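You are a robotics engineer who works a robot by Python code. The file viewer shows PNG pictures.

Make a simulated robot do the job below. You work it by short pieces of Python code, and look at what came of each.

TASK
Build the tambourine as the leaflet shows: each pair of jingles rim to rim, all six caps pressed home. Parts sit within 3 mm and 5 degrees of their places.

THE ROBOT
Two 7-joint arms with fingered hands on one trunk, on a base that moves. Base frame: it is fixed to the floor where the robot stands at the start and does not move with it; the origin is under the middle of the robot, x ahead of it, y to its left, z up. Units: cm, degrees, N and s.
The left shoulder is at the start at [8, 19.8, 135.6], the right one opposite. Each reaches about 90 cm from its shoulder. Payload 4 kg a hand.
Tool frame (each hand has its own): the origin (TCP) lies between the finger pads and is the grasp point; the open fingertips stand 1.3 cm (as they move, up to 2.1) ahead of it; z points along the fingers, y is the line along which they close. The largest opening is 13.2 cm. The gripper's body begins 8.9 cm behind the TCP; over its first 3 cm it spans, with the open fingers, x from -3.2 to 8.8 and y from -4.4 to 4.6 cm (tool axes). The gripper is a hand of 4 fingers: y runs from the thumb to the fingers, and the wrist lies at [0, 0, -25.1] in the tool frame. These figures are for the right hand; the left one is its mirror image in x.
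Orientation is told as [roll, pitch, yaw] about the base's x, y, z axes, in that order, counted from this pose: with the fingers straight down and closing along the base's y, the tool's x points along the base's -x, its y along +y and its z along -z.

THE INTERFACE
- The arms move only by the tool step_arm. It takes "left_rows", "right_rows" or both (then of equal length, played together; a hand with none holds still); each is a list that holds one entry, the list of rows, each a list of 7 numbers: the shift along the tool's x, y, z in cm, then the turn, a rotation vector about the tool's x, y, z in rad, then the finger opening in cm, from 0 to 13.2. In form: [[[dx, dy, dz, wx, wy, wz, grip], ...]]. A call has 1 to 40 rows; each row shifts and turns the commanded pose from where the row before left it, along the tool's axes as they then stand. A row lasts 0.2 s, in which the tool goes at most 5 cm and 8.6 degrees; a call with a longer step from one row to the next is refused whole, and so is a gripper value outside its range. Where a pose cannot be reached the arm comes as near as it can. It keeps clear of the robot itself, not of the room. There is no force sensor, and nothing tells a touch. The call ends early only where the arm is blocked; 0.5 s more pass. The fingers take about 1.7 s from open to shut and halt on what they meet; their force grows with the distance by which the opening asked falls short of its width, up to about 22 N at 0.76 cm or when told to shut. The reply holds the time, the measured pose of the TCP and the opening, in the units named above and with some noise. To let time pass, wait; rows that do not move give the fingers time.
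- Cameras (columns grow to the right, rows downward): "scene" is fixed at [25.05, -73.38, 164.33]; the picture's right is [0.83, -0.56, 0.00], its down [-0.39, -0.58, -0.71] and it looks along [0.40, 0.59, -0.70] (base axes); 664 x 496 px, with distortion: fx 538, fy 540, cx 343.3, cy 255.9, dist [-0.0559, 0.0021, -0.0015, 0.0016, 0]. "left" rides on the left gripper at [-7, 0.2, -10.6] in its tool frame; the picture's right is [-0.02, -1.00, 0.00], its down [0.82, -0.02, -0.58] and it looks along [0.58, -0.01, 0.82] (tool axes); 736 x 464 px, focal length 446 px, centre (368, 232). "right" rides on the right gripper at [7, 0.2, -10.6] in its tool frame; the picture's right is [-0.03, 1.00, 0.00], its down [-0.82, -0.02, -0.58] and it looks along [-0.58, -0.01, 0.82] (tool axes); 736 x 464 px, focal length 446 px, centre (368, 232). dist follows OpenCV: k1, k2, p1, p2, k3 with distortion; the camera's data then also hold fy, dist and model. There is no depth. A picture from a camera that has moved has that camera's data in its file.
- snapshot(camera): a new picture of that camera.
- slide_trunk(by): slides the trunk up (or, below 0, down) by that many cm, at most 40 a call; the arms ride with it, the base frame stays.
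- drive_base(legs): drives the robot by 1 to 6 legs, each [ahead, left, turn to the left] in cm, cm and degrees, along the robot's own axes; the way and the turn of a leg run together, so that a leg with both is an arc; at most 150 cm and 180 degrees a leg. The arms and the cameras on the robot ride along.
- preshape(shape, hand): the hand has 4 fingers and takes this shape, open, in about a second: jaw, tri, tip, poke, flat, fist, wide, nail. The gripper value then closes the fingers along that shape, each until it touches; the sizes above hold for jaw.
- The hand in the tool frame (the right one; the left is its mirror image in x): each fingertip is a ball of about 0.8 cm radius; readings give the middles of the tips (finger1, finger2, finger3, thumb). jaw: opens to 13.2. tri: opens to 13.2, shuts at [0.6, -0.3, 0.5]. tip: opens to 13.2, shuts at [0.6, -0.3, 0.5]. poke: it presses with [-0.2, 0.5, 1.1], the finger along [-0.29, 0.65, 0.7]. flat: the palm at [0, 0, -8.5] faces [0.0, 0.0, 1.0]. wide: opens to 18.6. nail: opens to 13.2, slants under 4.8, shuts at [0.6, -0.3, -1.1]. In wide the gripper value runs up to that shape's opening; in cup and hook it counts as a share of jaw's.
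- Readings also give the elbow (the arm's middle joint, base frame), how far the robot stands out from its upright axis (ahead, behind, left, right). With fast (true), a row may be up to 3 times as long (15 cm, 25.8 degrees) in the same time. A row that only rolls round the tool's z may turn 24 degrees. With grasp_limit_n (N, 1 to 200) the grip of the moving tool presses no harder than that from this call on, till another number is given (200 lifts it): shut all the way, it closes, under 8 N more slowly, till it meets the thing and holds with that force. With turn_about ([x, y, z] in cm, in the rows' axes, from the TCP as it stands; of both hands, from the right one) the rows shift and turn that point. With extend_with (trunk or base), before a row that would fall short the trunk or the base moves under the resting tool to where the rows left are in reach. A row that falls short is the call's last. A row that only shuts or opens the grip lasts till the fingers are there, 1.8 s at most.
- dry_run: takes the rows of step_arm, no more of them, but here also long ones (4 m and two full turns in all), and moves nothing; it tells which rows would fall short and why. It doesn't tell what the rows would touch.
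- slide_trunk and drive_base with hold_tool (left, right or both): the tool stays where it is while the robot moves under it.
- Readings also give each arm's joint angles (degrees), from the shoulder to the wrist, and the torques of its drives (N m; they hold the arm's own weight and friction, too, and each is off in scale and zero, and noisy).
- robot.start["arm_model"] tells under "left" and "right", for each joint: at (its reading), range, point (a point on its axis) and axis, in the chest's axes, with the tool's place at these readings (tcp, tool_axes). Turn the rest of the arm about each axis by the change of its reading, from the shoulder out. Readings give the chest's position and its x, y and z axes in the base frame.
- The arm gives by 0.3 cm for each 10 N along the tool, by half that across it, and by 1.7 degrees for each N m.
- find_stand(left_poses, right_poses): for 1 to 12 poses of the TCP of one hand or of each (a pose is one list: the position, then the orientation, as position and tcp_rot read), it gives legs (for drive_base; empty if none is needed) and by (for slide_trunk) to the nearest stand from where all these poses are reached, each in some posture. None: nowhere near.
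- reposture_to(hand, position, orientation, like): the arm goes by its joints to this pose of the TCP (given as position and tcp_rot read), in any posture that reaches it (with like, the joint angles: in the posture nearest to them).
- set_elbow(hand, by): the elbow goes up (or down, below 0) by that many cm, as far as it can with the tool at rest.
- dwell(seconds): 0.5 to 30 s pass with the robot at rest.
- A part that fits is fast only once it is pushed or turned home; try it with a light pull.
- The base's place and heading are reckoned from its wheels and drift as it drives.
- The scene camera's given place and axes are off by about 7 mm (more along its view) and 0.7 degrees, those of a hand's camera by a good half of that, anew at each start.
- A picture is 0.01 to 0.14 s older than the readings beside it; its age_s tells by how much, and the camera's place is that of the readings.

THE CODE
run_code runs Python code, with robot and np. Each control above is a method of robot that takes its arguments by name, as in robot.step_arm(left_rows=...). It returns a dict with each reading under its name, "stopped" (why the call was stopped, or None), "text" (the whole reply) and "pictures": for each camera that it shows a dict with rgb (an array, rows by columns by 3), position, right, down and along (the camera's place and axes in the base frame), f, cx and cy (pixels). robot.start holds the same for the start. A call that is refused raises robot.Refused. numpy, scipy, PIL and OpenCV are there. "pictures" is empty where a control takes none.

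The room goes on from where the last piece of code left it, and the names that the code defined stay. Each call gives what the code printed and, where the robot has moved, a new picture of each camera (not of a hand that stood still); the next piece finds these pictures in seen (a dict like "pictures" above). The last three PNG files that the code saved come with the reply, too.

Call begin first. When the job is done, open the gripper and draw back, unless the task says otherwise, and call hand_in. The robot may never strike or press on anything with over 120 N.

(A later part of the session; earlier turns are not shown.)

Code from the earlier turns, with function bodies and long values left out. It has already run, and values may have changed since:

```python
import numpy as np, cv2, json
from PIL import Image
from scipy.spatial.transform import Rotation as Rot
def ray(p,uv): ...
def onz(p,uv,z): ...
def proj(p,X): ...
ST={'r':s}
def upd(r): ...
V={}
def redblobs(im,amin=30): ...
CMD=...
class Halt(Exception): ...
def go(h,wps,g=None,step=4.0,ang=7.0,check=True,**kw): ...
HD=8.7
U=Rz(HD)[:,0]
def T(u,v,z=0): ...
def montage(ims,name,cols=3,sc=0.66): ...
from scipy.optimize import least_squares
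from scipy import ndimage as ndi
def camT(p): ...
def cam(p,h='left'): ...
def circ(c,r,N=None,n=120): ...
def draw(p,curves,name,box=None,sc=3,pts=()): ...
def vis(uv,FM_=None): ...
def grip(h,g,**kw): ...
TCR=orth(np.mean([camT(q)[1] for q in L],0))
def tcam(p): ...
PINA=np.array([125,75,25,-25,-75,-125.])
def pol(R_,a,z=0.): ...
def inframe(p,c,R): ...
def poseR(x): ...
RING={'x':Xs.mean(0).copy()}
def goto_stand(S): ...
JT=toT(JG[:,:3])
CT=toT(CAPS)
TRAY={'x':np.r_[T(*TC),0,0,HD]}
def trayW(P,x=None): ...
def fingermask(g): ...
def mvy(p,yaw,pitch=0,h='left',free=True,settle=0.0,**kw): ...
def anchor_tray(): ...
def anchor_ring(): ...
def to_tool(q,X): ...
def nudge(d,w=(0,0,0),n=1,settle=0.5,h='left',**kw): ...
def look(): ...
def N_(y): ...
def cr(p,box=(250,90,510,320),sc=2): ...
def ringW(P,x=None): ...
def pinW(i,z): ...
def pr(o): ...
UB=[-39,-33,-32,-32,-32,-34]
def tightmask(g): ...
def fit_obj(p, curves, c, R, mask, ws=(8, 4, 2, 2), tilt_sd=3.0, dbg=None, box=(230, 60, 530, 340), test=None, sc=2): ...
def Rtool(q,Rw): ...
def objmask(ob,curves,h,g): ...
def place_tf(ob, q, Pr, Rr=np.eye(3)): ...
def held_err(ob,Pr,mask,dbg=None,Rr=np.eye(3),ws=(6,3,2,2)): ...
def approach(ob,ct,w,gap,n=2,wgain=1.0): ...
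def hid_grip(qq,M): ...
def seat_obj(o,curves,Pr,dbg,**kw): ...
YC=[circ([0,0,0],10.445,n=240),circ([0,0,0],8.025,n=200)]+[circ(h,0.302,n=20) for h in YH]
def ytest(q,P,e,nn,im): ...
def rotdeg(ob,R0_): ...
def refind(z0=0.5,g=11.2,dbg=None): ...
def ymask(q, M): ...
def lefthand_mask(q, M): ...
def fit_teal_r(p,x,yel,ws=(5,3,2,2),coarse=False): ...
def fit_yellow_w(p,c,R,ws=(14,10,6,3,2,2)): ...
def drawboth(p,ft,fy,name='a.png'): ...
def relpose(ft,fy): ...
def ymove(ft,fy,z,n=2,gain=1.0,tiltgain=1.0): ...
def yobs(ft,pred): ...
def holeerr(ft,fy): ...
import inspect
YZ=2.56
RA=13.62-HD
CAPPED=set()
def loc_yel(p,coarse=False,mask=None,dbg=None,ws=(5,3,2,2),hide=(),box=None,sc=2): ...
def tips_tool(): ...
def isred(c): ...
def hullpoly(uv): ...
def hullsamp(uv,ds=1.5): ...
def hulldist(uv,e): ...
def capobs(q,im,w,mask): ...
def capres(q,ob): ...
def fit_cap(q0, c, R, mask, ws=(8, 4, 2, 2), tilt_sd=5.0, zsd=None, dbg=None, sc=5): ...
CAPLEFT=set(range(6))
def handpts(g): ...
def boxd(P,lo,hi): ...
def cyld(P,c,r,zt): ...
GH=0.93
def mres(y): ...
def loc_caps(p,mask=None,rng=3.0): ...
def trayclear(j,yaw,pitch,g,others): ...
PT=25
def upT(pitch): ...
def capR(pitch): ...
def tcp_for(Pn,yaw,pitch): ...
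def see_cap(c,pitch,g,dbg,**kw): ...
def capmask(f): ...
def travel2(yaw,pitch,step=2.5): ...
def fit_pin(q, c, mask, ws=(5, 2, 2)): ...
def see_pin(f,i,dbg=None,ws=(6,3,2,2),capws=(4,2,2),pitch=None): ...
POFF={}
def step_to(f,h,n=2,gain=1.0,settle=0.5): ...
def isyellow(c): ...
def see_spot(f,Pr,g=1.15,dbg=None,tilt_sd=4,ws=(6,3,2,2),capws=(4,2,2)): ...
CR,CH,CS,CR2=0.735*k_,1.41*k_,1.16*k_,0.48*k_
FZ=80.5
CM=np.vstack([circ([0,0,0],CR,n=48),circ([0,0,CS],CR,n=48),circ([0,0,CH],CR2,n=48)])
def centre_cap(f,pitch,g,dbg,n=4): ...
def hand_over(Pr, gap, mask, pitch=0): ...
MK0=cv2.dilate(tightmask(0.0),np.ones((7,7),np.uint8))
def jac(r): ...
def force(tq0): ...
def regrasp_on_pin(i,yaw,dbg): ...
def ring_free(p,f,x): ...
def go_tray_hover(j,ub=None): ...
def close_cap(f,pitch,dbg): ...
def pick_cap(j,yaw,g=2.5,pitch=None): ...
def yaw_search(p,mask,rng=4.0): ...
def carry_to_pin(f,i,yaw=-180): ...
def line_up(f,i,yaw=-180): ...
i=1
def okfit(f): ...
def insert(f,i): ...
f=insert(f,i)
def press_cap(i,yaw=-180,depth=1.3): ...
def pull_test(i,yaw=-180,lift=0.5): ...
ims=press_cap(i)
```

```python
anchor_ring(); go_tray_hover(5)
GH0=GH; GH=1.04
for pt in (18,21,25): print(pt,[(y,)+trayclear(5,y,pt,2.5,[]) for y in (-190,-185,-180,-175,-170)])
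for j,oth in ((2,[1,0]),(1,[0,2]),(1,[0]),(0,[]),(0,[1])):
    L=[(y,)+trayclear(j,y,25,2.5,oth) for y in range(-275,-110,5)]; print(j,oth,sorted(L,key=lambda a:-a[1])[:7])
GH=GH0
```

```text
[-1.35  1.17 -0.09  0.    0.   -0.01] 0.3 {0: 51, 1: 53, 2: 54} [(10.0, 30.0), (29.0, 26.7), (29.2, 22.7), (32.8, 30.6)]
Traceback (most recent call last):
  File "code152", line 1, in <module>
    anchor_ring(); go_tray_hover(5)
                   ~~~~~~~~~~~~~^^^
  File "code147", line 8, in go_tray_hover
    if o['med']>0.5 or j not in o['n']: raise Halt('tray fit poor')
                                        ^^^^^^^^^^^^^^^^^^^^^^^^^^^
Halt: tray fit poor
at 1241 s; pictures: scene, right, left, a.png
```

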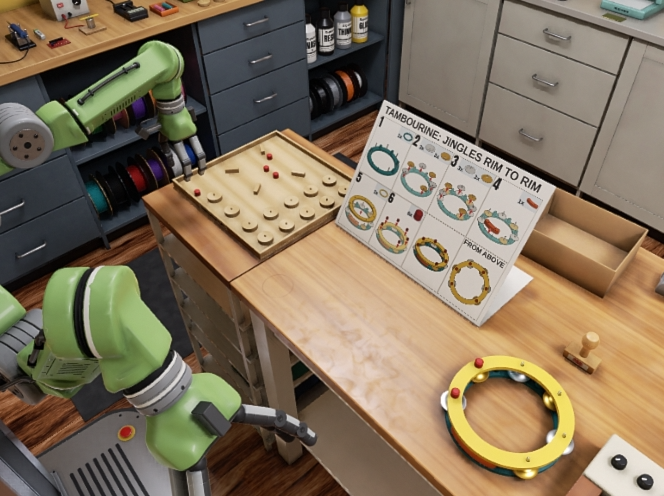

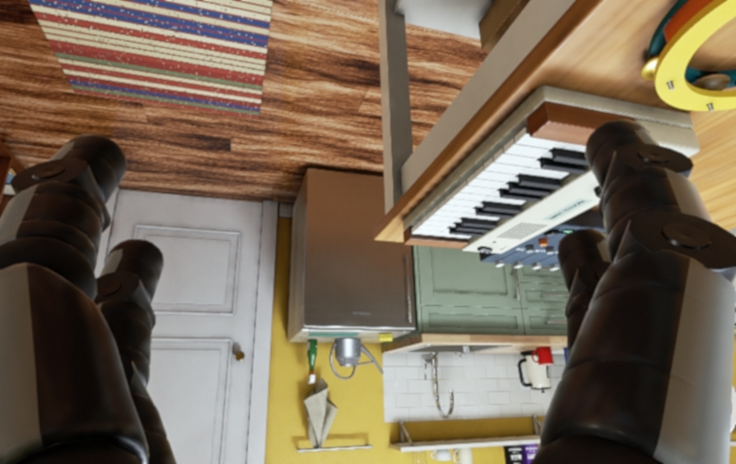

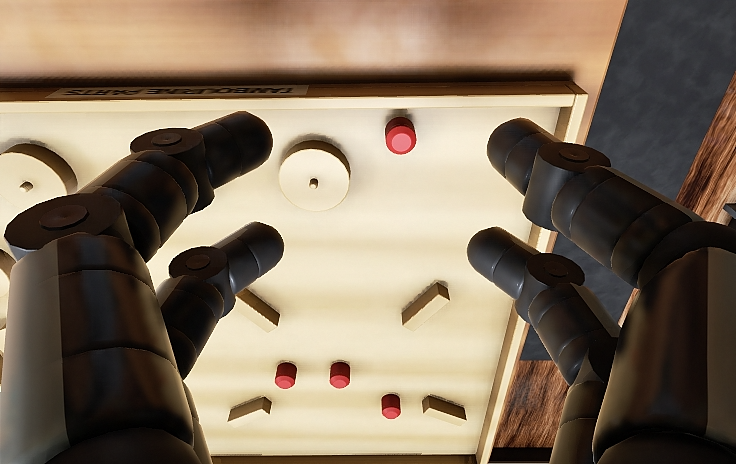

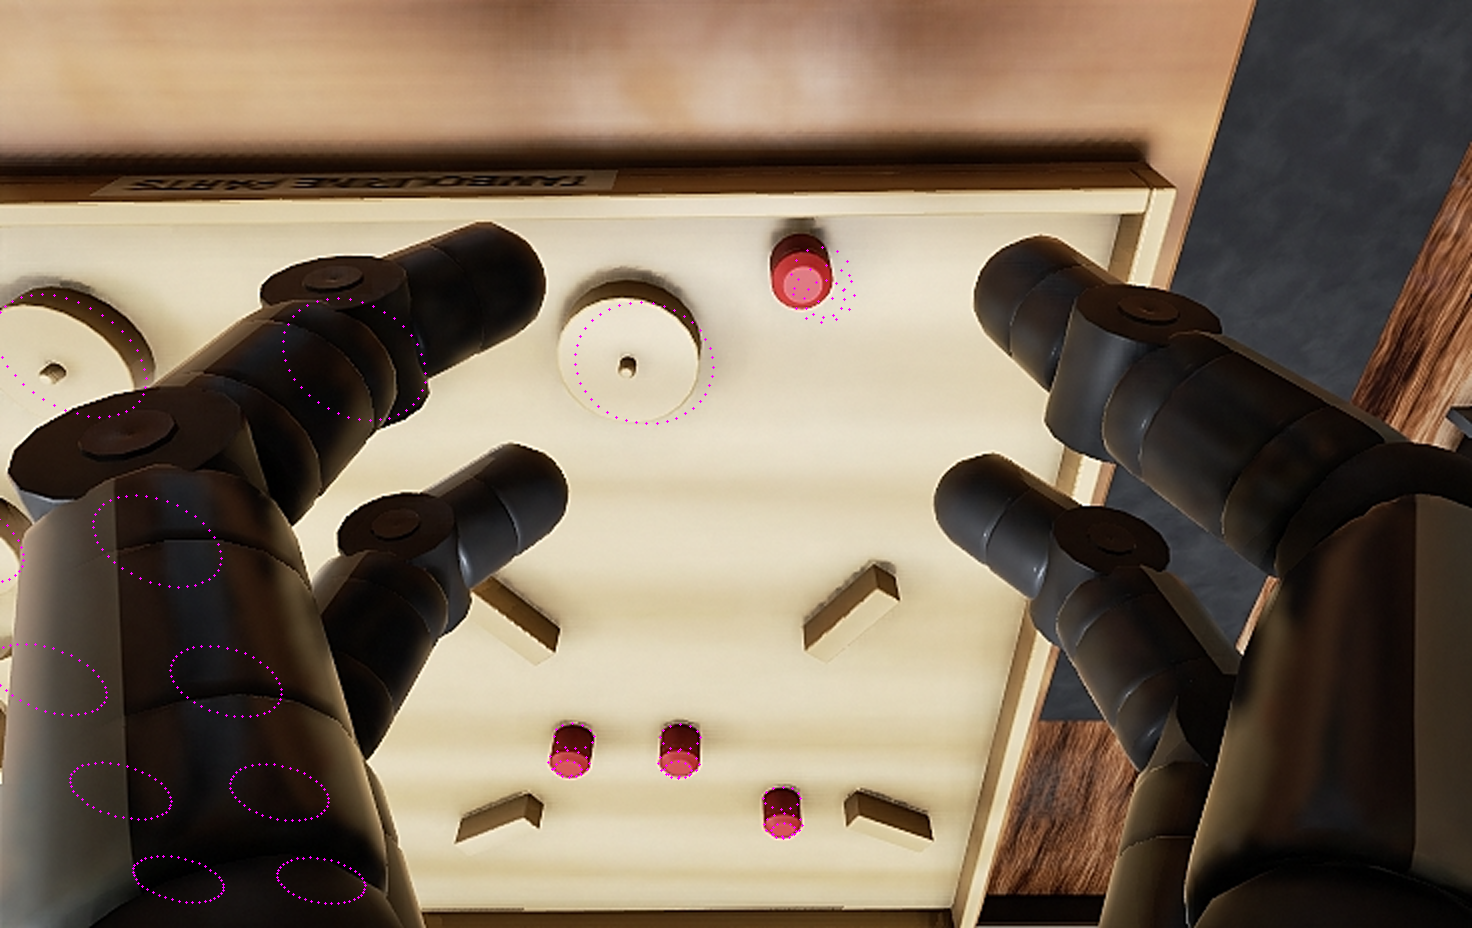

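```python
p=V['tmp']; q=cam(p)
def fix_heading(p):
    q=cam(p); Bm=np.array([onz(q,c,81.4) for c,a in redblobs(p['rgb'],80) if ray(q,c)[1][2]<-0.2]); ids=sorted(CAPLEFT); pairs=[]
    for j in ids:
        d=np.linalg.norm((Bm-trayW(CT[j]))[:,:2],axis=1)
        if d.min()<1.3: pairs.append((j,Bm[d.argmin()]))
    x0=TRAY['x'].copy()
    so=least_squares(lambda y:np.r_[np.concatenate([(trayW(CT[j],x0+[y[0],y[1],0,0,0,y[2]])-b)[:2]/0.15 for j,b in pairs]),y[2]/2],np.zeros(3))
    TRAY['x']=x0+[so.x[0],so.x[1],0,0,0,so.x[2]]; return np.round(so.x,2),len(pairs)
print(fix_heading(p)); o=loc_caps(p,fingermask(6)); print(o['d'],o['med'],o['n'])
cs=[trayW(circ(np.r_[JT[k][:2],81.5],1.8,n=40)) for k in range(len(JT))]+[trayW(np.r_[CT[k][:2],FZ]+CM[::4]) for k in CAPLEFT]+[trayW(np.c_[np.full(60,8.95),np.linspace(15,38.35,60),np.full(60,81.8)])]
draw(q,[c for c in cs if (((c-q['position'])@q['along'])>2).all()],'a.png',sc=2)
old=HD; anchor_tray(); print(old,HD)
GH0=GH; GH=1.04
for pt in (18,21,25): print(pt,[(y,)+trayclear(5,y,pt,2.5,[]) for y in (-190,-185,-180,-175,-170)])
for j,oth in ((2,[1,0]),(1,[0,2]),(1,[0]),(0,[]),(0,[1])):
    L=[(y,)+trayclear(j,y,25,2.5,oth) for y in range(-275,-110,5)]; print(j,oth,sorted(L,key=lambda a:-a[1])[:7])
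GH=GH0
```

```text
(array([ 0.33, -0.11,  1.4 ]), 4)
[-0.24  0.01  0.14  0.    0.    0.25] 0.39 {0: 24, 1: 54, 2: 54, 5: 75}
16.913561897710238 18.563200851578603
18 [(-190, 0.09, 'fw'), (-185, 0.22, 'fw'), (-180, 0.47, 'ped'), (-175, 0.22, 'fw'), (-170, 0.09, 'fw')]
21 [(-190, 0.03, 'fw'), (-185, 0.17, 'fw'), (-180, 0.48, 'fw'), (-175, 0.17, 'fw'), (-170, 0.03, 'fw')]
25 [(-190, 0.0, 'fw'), (-185, 0.11, 'fw'), (-180, 0.41, 'fw'), (-175, 0.12, 'fw'), (-170, 0.0, 'fw')]
2 [1, 0] [(-275, 1.25, 's1-1'), (-270, 1.17, 's-1-1'), (-265, 0.99, 's-1-1'), (-225, 0.86, 's1-1'), (-260, 0.84, 's-1-1'), (-230, 0.81, 's-1-1'), (-150, 0.78, 'c1')]
1 [0, 2] [(-125, 1.31, 'c2'), (-120, 1.11, 'c0'), (-130, 1.08, 'c2'), (-270, 0.98, 'c2'), (-115, 0.92, 'c0'), (-135, 0.87, 'c2'), (-265, 0.85, 'c2')]
1 [0] [(-275, 2.23, 's-1-1'), (-270, 1.99, 'c0'), (-265, 1.69, 'c0'), (-135, 1.63, 'c0'), (-130, 1.62, 'c0'), (-195, 1.53, 'c0'), (-200, 1.49, 'c0')]
0 [] [(-135, 1.13, 's11'), (-140, 1.05, 's11'), (-130, 0.95, 's11'), (-145, 0.88, 's11'), (-125, 0.8, 's11'), (-150, 0.75, 's11'), (-120, 0.7, 's11')]
0 [1] [(-135, 1.13, 's11'), (-140, 1.05, 's11'), (-130, 0.95, 's11'), (-145, 0.88, 's11'), (-125, 0.8, 's11'), (-150, 0.75, 's11'), (-120, 0.7, 's11')]
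at 1241 s; pictures: a.png
```

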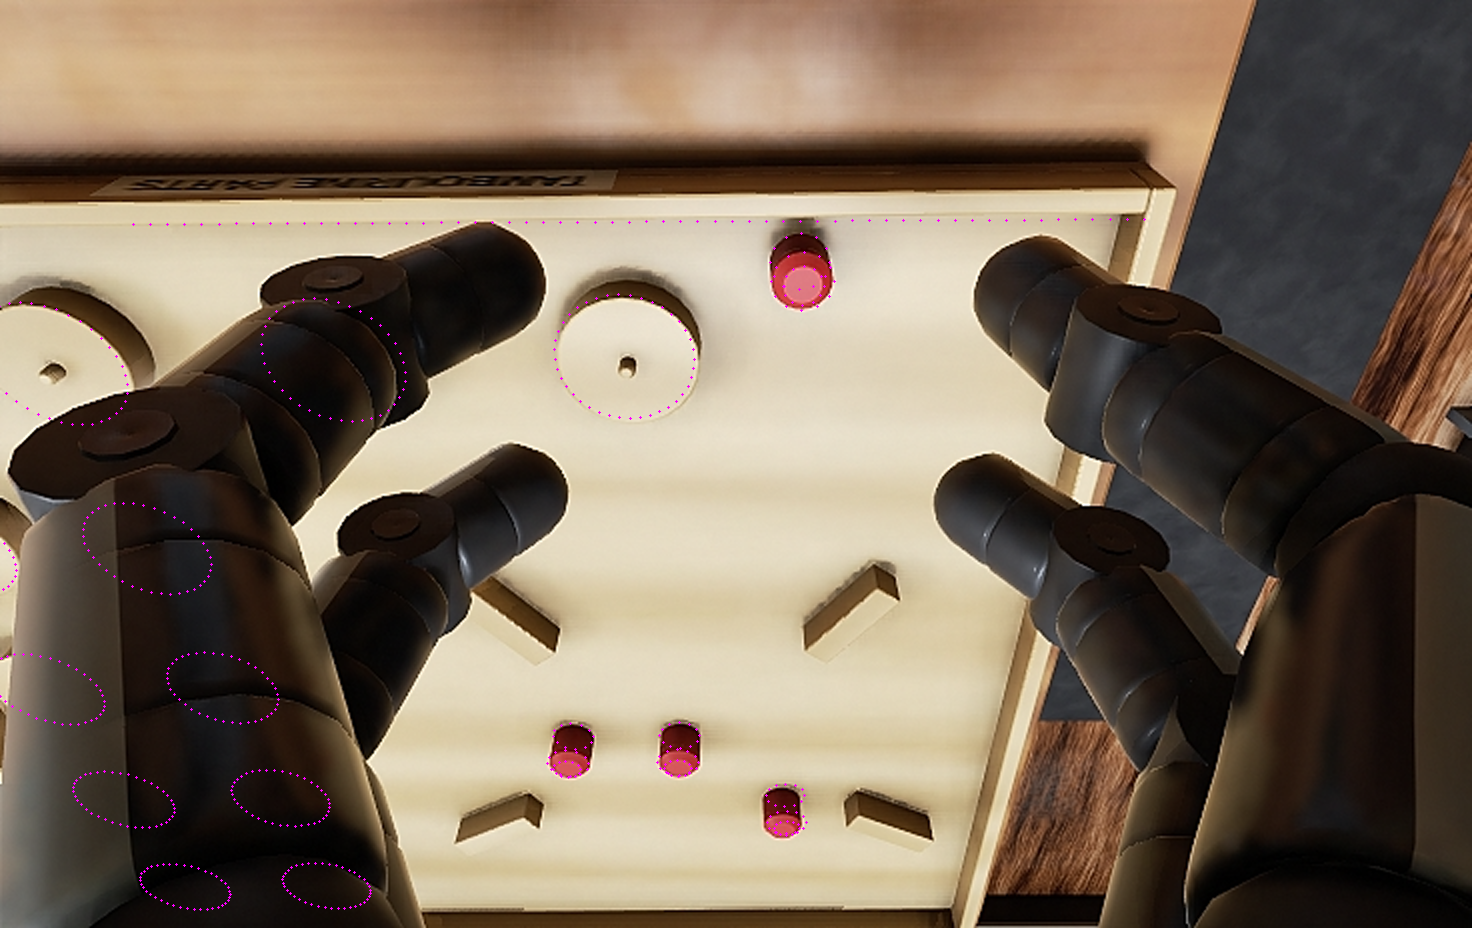

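```python
RA-=1.0
TRAY['x'][2]=81.85
f=pick_cap(5,-180.3,g=2.4)
```

```text
cap off [-0.27  0.18 -3.67] tilt [ 0. -0.] med 0.16 118 25 zw 80.43 err [-0.03  0.11  0.1 ]
   cap off [ 0.01 -0.07 -1.82] tilt [ 0. -0.] med 0.15 106 24 zw 80.53 err [-0.02  0.01  0.03]
   cap off [-0.04  0.07 -0.6 ] tilt [0. 0.] med 0.1 97 22 zw 80.46 err [ 0.04  0.16 -0.06]
   cap off [-0.15 -0.03 -0.25] tilt [0.  0.1] med 0.15 95 21 zw 80.5 err [-0.    0.14 -0.05]
   cap off [-0.12  0.02 -0.22] tilt [-0.  0.] med 0.13 98 21 zw 80.49 err [-0.06  0.12  0.01]
  width 1.1 near pair 1.14
   cap off [-0.17 -0.01 -0.26] tilt [-0.2 -1.4] med 0.17 40 17 zw 80.41 err [-0.07  0.16 -0.03]
   cap off [-0.08 -0.01 -0.14] tilt [-0.3 -0.1] med 0.13 78 16 zw 81.05 err [0.07 0.06 0.05]
   cap off [-0.13 -0.01 -0.18] tilt [-0.3  0.1] med 0.1 85 17 zw 83.55 err [-0.19  0.08  0.12]
at 1254 s; pictures: scene, left, a.png
```

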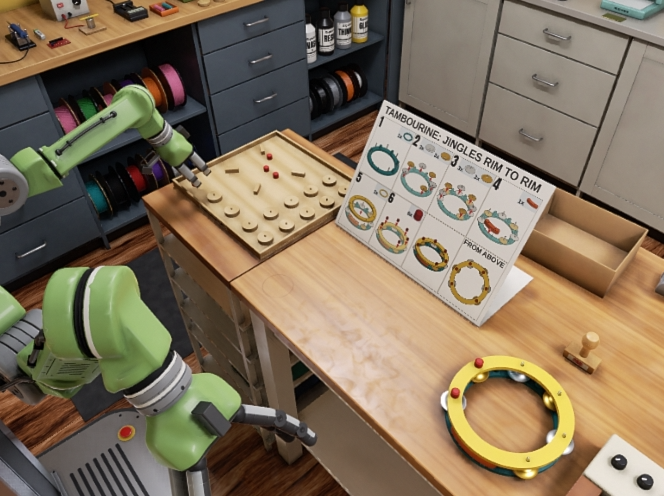

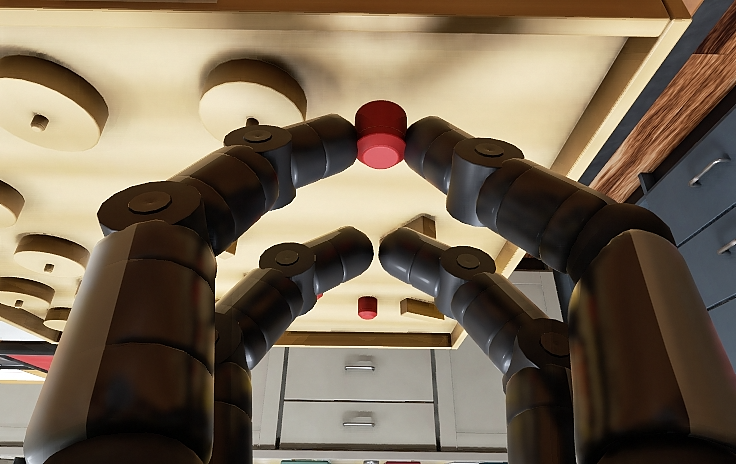

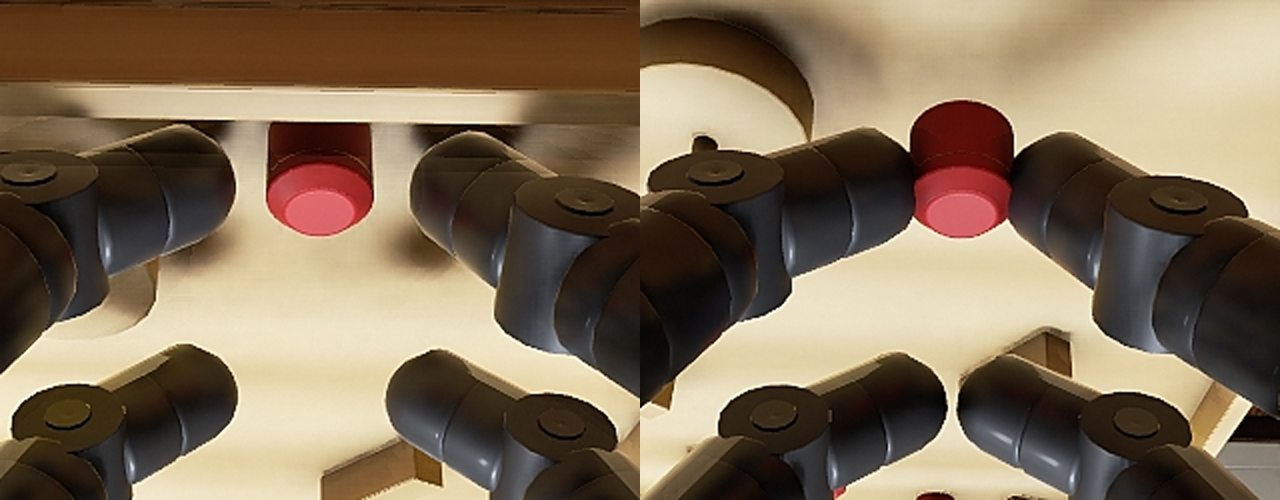

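```python
i=2; f=carry_to_pin(f,i); f=line_up(f,i)
```

```text
cap off [-0.16 -0.03 -0.2 ] tilt [-0.2  0.1] med 0.13 77 13 zw 88.4 err [-0.17  0.07 -0.02]
{'d': array([-0.57, -0.69,  0.04, -0.  , -0.01, -0.  ]), 'med': 0.11, 'n': 121, 'nh': 0}
  yaw None
{'d': array([-0.  ,  0.  ,  0.  , -0.  ,  0.  , -0.45]), 'med': 0.17, 'n': 155, 'nh': 33}
HD 19.116719129439957
   pin-cap [-0.05 -0.26 -2.12] captilt [-0.5  1.7] slip [-0.   -0.01  0.01] cap 0.1 72 | ring d [ 0.14  0.27  0.02 -0.14] 0.15 54 25 | pin [-0.02  0.06] 43 err [ 0.04 -0.14  0.19]
   pin-cap [ 0.01  0.17 -1.07] captilt [-0.7  1.8] slip [-0.02 -0.   -0.01] cap 0.11 61 | ring d [-0.07 -0.13  0.02 -0.03] 0.18 129 33 | pin [-0.02  0.03] 45 err [-0.05  0.1   0.05]
at 1267 s; pictures: scene, right, left, a.png, b.png
```

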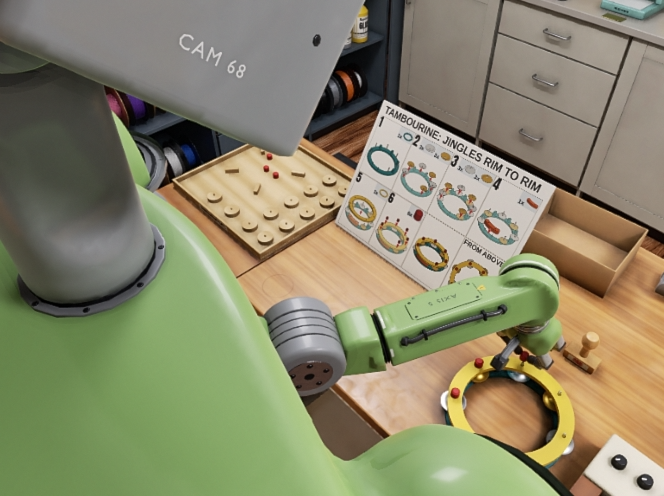

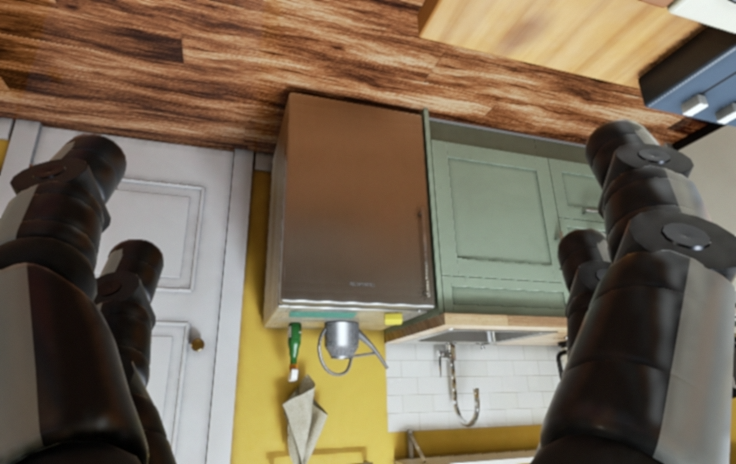

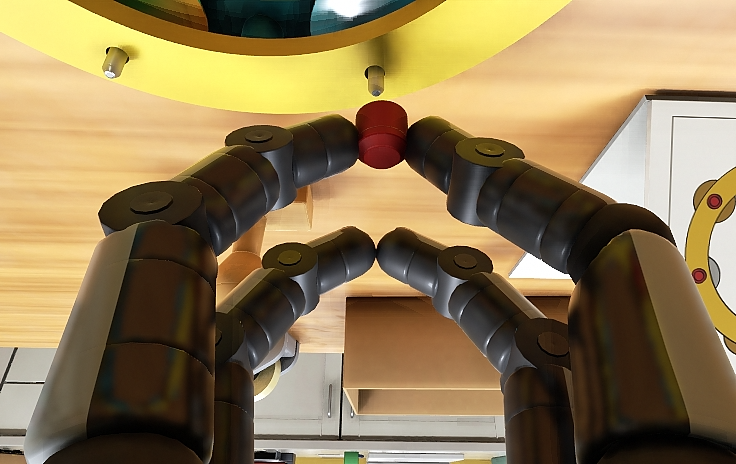

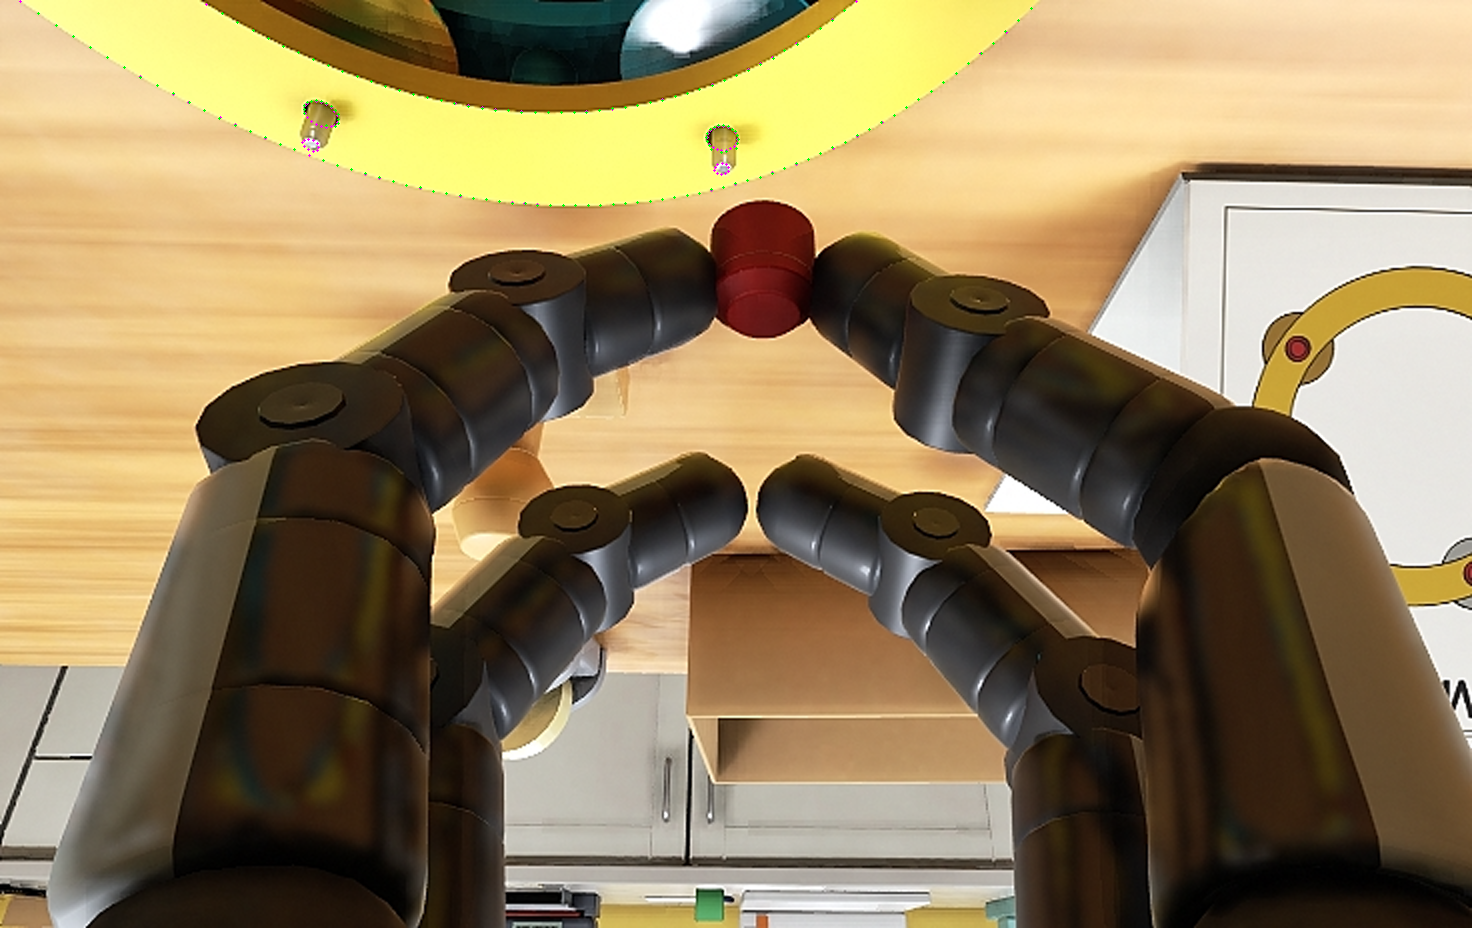

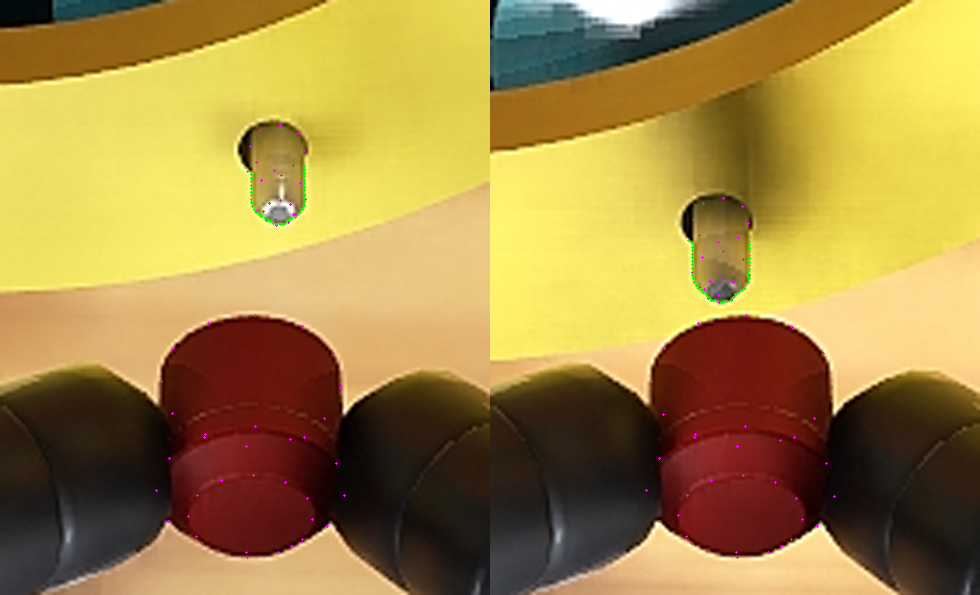

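```python
f=insert(f,i)
```

```text
pin-cap [-0.03 -0.08 -0.55] captilt [-0.6  1.7] slip [0.01 0.   0.01] cap 0.1 56 | ring d [-0.01  0.01 -0.04  0.03] 0.13 74 31 | pin [-0.    0.05] 12 err [-0.05  0.04  0.09]
   pin-cap [ 0.07 -0.04 -0.11] captilt [-0.5  1.7] slip [0.01 0.   0.01] cap 0.08 58 | ring d [-0.1  -0.08 -0.03  0.12] 0.14 66 26 | pin None 0 err [0.04 0.09 0.03]
   pin-cap [-0.07 -0.07 -0.09] captilt [-0.4  1.7] slip [0.03 0.   0.02] cap 0.13 59 | ring d [ 0.16  0.   -0.03 -0.05] 0.2 36 20 | pin None 0 err [ 0.01 -0.    0.01]
Traceback (most recent call last):
  File "code156", line 1, in <module>
    f=insert(f,i)
  File "code150", line 10, in insert
    step_to(f,0.13,gain=0.7); f=see_pin(f,i,d2); okfit(f)
                                                 ~~~~~^^^
  File "code150", line 2, in okfit
    if f['med']>0.35 or f['n']<40 or f['o']['med']>0.35 or f['o']['n']<40: raise Halt('fit poor')
                                                                           ^^^^^^^^^^^^^^^^^^^^^^
Halt: fit poor
at 1271 s; pictures: scene, left
```

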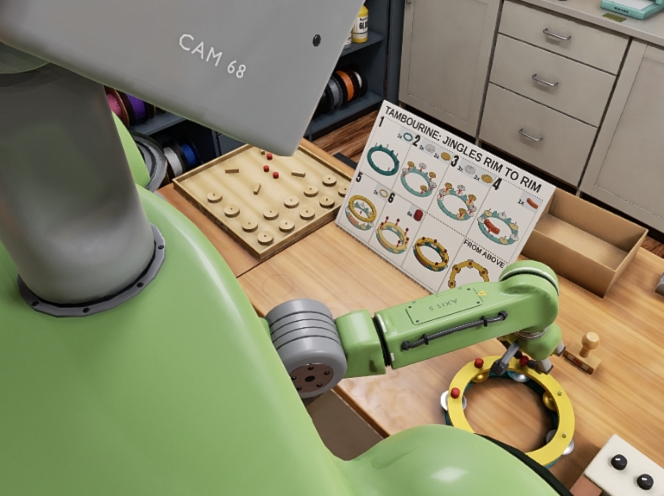

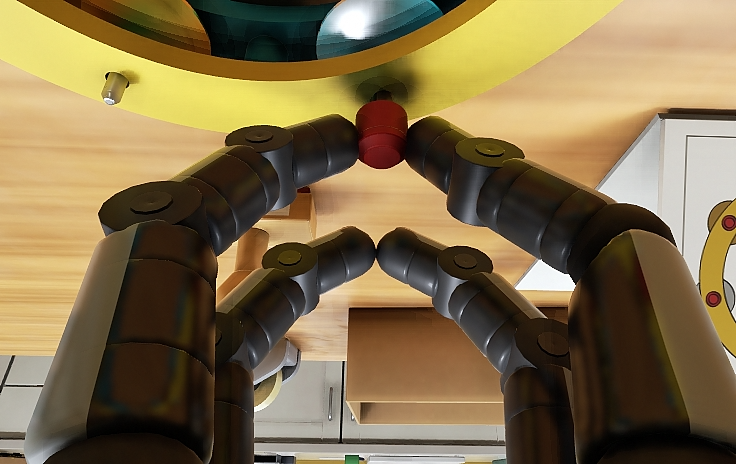

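```python
p=V['tmp']; f=dict(f); f2=fit_cap(tcam(p),f['c'],f['R'],tightmask(1.15),tilt_sd=4,ws=(4,2,2)); f2['p']=p; M=capmask(f2); dbg=[]
o=loc_yel(p,False,M,dbg=dbg,ws=(2,)); pr(o)
o=loc_yel(p,False,M,dbg=dbg,ws=(10,8,5,3,2,2)); pr(o)
Image.fromarray(np.vstack([d_[:340] for d_ in dbg])).save('a.png')
print(p['rgb'][60:90:3,200], p['rgb'][100:125:3,170])
```

```text
{'d': array([-0.01, -0.  ,  0.01, -0.  , -0.  ,  0.03]), 'med': 0.2, 'n': 34, 'nh': 18}
{'d': array([ 0.02,  0.01, -0.01,  0.  ,  0.  , -0.04]), 'med': 0.19, 'n': 36, 'nh': 20}
[[145  94  17]
 [145  93  16]
 [145  93  17]
 [146  94  16]
 [128  82   0]
 [250 237 113]
 [252 238 111]
 [251 238 110]
 [253 242 112]
 [255 244 114]] [[253 240 114]
 [253 238 113]
 [251 237 112]
 [250 237 111]
 [250 237 111]
 [248 234 109]
 [249 235 110]
 [253 236 123]
 [236 200 137]]
at 1271 s; pictures: a.png
```

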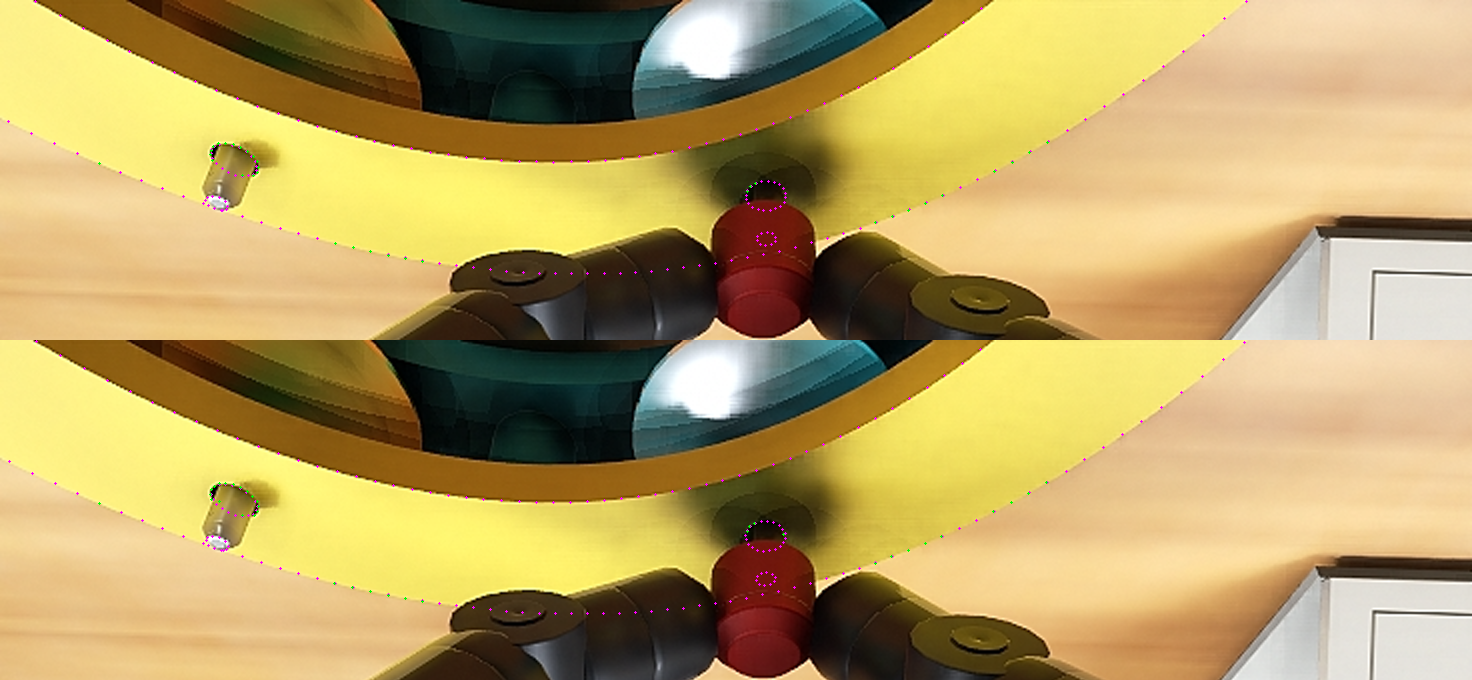

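```python
def outn3(q,k):
    uv=proj(q,k); t=np.roll(uv,-1,0)-np.roll(uv,1,0); nn=np.stack([t[:,1],-t[:,0]],1); nn/=np.linalg.norm(nn,axis=1)[:,None]
    c=k.mean(0); return nn*np.sign(((proj(q,c+(k-c)*1.002)-uv)*nn).sum(1))[:,None]
src=inspect.getsource(loc_yel).replace("nn=np.vstack([outn(u) for u in uvs])","nn=np.vstack([outn3(qq,k+[0,0,YZ]) for k in cs])"); assert 'outn3' in src; exec(src)
src=inspect.getsource(fit_obj).replace("nn=np.vstack([outn(u) for u in uvs])","nn=np.vstack([outn3(q,k) for k in curves])"); assert 'outn3' in src; exec(src)
d2=[]; f=see_pin(f,i,d2,ws=(8,4,2,2)); montage(d2,'a.png',1,1)
```

```text
pin-cap [-0.08 -0.07 -0.08] captilt [-0.4  1.7] slip [0.04 0.   0.03] cap 0.13 60 | ring d [-0.    0.    0.01 -0.02] 0.15 110 19 | pin None 0 err [ 0.01 -0.    0.01]
at 1271 s; pictures: a.png
```

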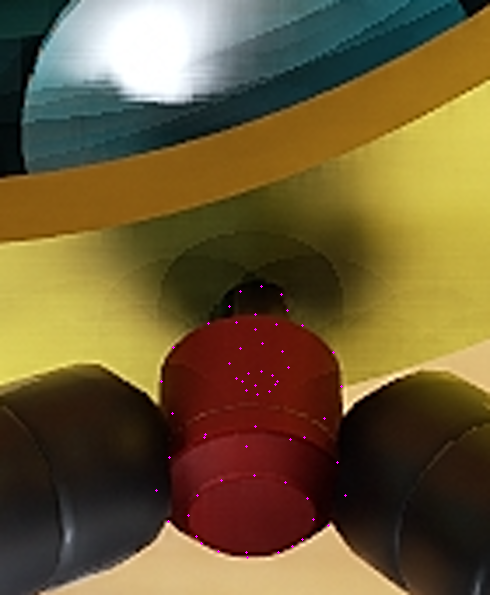

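```python
f=insert(f,i)
if abs(f['e'][2])<0.15 and np.linalg.norm(f['e'][:2])<0.2:
    ims=press_cap(i); montage(ims,'a.png',2,1); gap=pull_test(i)
```

```text
pin-cap [ 0.06  0.08 -0.43] captilt [-0.5  1.8] slip [-0.03 -0.   -0.02] cap 0.11 58 | ring d [-0.13 -0.02 -0.01 -0.01] 0.15 117 28 | pin None 7 err [-0.04  0.13 -0.14]
   pin-cap [-0.07  0.04 -0.18] captilt [-0.5  1.7] slip [0.01 0.   0.01] cap 0.09 58 | ring d [0.09 0.01 0.12 0.06] 0.17 117 27 | pin None 0 err [0.02 0.01 0.05]
   pin-cap [-0.06 -0.01  0.13] captilt [-0.5  1.6] slip [0.02 0.   0.02] cap 0.1 63 | ring d [-0.08  0.08 -0.04 -0.11] 0.11 105 14 | pin None 0 err [-0.11  0.07 -0.05]
   pin-cap [ 0.01 -0.01  0.46] captilt [-0.7  2.4] slip [-0.03 -0.02 -0.01] cap 0.15 81 | ring d [0.02 0.09 0.08 0.04] 0.11 108 16 | pin None 0 err [0.09 0.02 0.01]
   pin-cap [0.01 0.02 0.71] captilt [-0.4  2.8] slip [-0.03  0.   -0.01] cap 0.15 82 | ring d [-0.09 -0.21 -0.1  -0.06] 0.12 107 18 | pin None 0 err [-0.17  0.02 -0.12]
   spot-cap [0.03 0.06 0.02] captilt [-0.4  0. ] slip [-0.04 -0.02 -0.17] cap 0.13 116 | ring d [ 0.01  0.   -0.01  0.02] 0.14 98 17 err [-0.17  0.02 -0.12]
   spot-cap [0.03 0.07 0.04] captilt [-0.  -0.3] slip [ 0.01 -0.02 -0.03] cap 0.13 100 | ring d [0.09 0.18 0.   0.05] 0.12 99 18 err [-0.03 -0.07 -0.16]
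   top-tips [ 0.01  0.15 -1.47] ring d [0.1  0.01 0.05 0.01] 0.13 113 15 err [ 0.12  0.15 -0.06] tq [0.66, 19.51, 11.79, 4.76, 0.15, 0.06, -0.12]
   top-tips [-0.07 -0.04 -0.37] ring d [-0.16 -0.07 -0.07 -0.06] 0.1 109 13 err [ 0.06  0.06 -0.05] tq [0.89, 20.05, 11.82, 4.73, 0.14, 0.02, -0.09]
   top-tips [-0.05 -0.06 -0.06] ring d [ 0.06 -0.14  0.06  0.01] 0.13 110 14 err [ 0.03 -0.06  0.23] tq [0.66, 17.03, 9.2, 3.17, 0.12, 0.2, -0.03]
   F [-0.5  0.3  5.7]
   top-tips [ 0.07 -0.06  0.14] ring d [ 0.18  0.03  0.01 -0.28] 0.09 107 14 err [0.25 0.01 0.92] tq [0.12, 9.94, 3.96, 0.06, 0.23, 0.4, -0.1]
   F [-0.3  1.1 17.5]
   cap off [-0.23 -0.11 -1.93] tilt [-0.  -0.1] med 0.15 98 21 zw 83.31 err [0.   0.01 0.01]
   spot-cap [0.05 0.05 0.03] captilt [ 0.1 -0.4] slip [-0.01 -0.   -0.01] cap 0.14 99 | ring d [ 0.06  0.06 -0.01  0.03] 0.13 96 15 err [0.   0.01 0.01]
   cap off [-0.22 -0.11 -1.92] tilt [ 0.  -0.2] med 0.12 98 23 zw 83.32 err [0.   0.01 0.01]
   cap off [-0.01 -0.02 -0.57] tilt [-0.2  0.1] med 0.15 117 19 zw 83.23 err [-0.11  0.05 -0.02]
   cap off [-0.06  0.02 -0.18] tilt [-0.2 -0. ] med 0.13 122 20 zw 83.39 err [-0.05  0.   -0.09]
   spot-cap [-0.    0.05 -0.05] captilt [-0.6  1.8] slip [ 0.02 -0.06  0.04] cap 0.2 85 | ring d [-0.25 -0.03  0.03  0.06] 0.12 102 15 err [-0.04 -0.01 -0.1 ]
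   cap over ring top 0.05 ring tilt 0.16 centre z 83.38 cap z 83.41 0.11 87
   cap over ring top -12.18 ring tilt 23.41 centre z 92.33 cap z 83.84 0.0 0
   pull F [-0.2 -0.1 -1.6] slip in fingers -0.14
   spot-cap [0.04 0.01 0.02] captilt [ 0.5 -0.5] slip [-0.    0.09 -0.2 ] cap 0.15 99 | ring d [ 0.22  0.03 -0.07 -0.04] 0.13 95 17 err [0.12 0.05 0.04]
at 1304 s; pictures: scene, left, a.png, b.png
```

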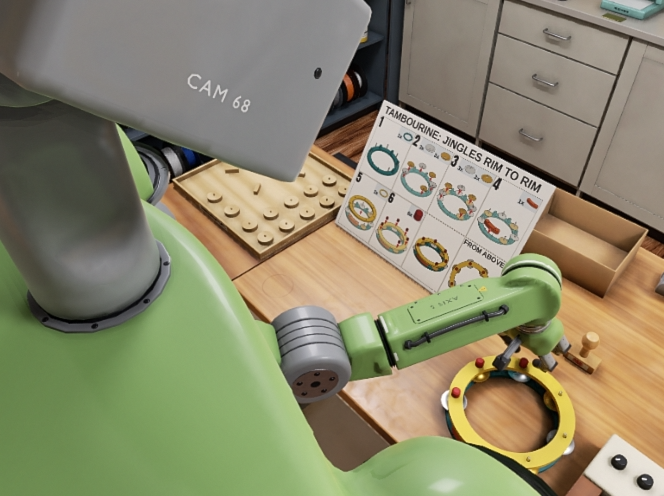

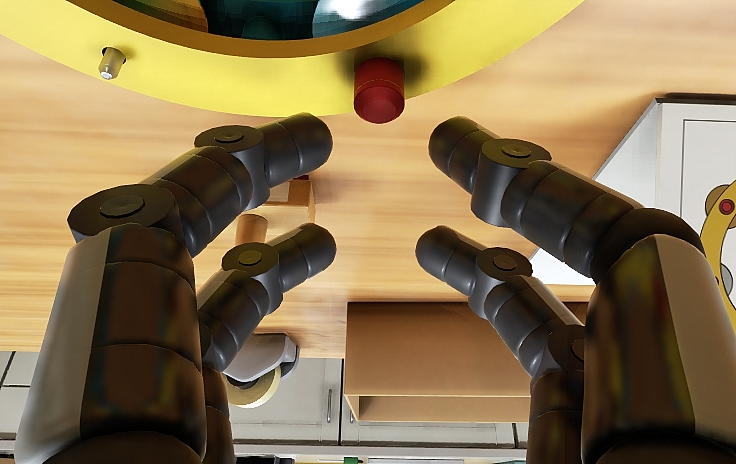

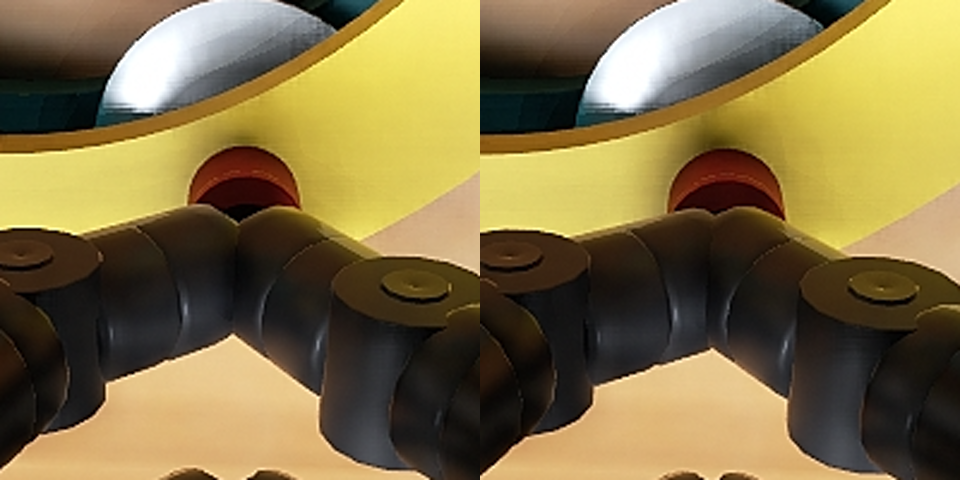

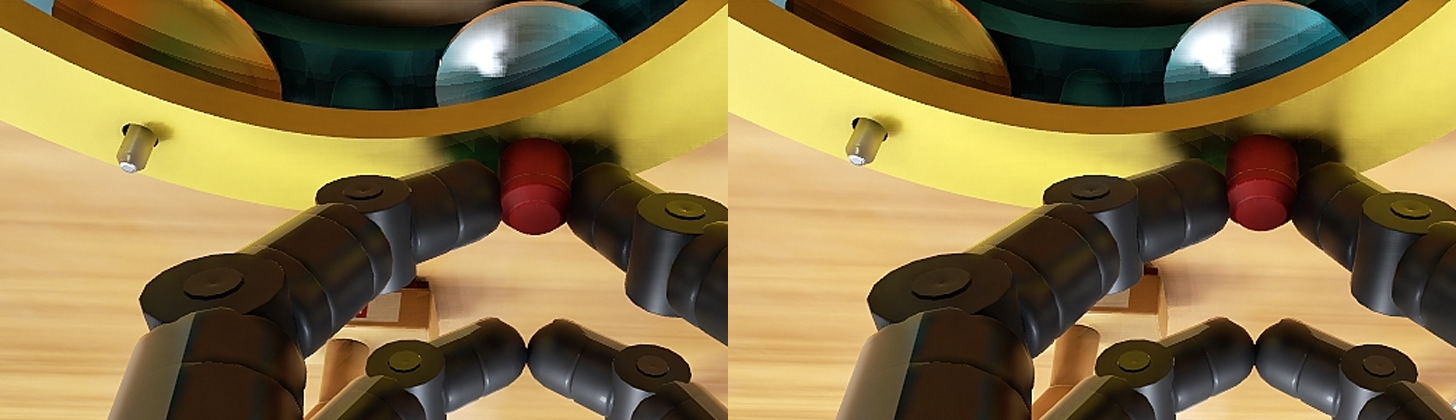

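```python
def pull_test(i,yaw=-180,lift=0.5):
    f,FT=regrasp_on_pin(i,yaw,None)
    grip('left',1.8,grasp_limit_n=4); grip('left',0.8,grasp_limit_n=4); upd(robot.dwell(seconds=0.6))
    f=see_spot(f,FT,1.15,None,capws=(6,3,2,2)); pa=f['p']; xg=RING['x'].copy(); ring_free(pa,f,xg); tqa=np.array(ST['r']['left_joint torques']); za=f['c']@f['B'][:,2]
    nudge(f['B']@[0,0,lift],n=3); pb=look(); fb=fit_cap(tcam(pb),f['c'],f['R'],tightmask(1.15),tilt_sd=4,ws=(8,4,2,2)); fb['p']=pb; V[f'pull{i}']=(pa,pb)
    qa,qb=cam(pa),cam(pb); c,R=poseR(xg); c=c+R@[0,0,YZ]; M=capmask(fb); res=[]
    rd=pol(1,PINA[i])@R.T; Rt=Rot.from_rotvec(np.cross(rd,[0,0,1.])*(lift-0.15)/19.7).as_matrix(); piv=c-10.44*rd
    for nm,(c_,R_) in (('stayed',(c,R)),('tilted',(piv+Rt@(c-piv),Rt@R))):
        ob=fit_obj(pb,YC[:2],to_tool(qb,c_),Rtool(qb,R_),M,ws=(7,4,2,2),tilt_sd=0.7,test=ytest); Rw=camT(qb)[1]@TCR.T@ob['R']
        res.append((ob['n'],nm,round(float((fb['c']-ob['c'])@ob['R'][:,2]),2),round(float(np.degrees(np.arccos(Rw[2,2]))),2),ob['med']))
    print('   (points, start, gap, ring tilt, med)',res,'pull F',force(tqa),'slip in fingers',round(fb['c']@f['B'][:,2]-za,2))
    nudge(f['B']@[0,0,-lift+0.03],n=3); grip('left',2.6,grasp_limit_n=4)
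    d=f['B']@[0,0,1.5]; nudge(d,n=3); f['c']=f['c']-d; f=see_spot(f,FT,2.6,None,tilt_sd=5,capws=(10,6,3,2,2),ws=(10,6,3,2,2))
    montage([cr(pa,(130,0,650,300),1.4),cr(pb,(130,0,650,300),1.4)],'b.png',2,1); return res
def go_tray_hover(j,ub=None):
    P=CT[j]; nudge(upT(PT)*3,n=2,settle=0)
    travel2(-180,0,step=3); grip('left',6.0,grasp_limit_n=4)
    goto_stand(T(min(-30.8,P[0]-58) if ub is None else ub,P[1]-22))
    mvy(T(min(P[0]-3,22),min(P[1],24),91),-180,0,settle=0.6); p=look(); o=loc_caps(p,fingermask(6)); print(o['d'],o['med'],o['n'],[tuple(map(float,b)) for b in o['blobs']])
    q=o['q']; cs=[trayW(circ(np.r_[JT[k][:2],81.5],1.8,n=40)) for k in range(len(JT))]+[trayW(np.r_[CT[k][:2],FZ]+CM[::4]) for k in CAPLEFT]
    draw(q,[c for c in cs if (((c-q['position'])@q['along'])>2).all()],'a.png',sc=2)
    if o['med']>0.5 or j not in o['n']: raise Halt('tray fit poor')
    anchor_tray(); print('HD',HD)
anchor_ring(); go_tray_hover(2,ub=-32)
```

```text
[-0.22  0.56 -0.    0.    0.    0.01] 0.19 {1: 67, 2: 67} [(29.2, 22.6), (29.1, 26.6), (33.5, 30.3)]
HD 18.754483865885774
at 1313 s; pictures: scene, right, left, a.png
```

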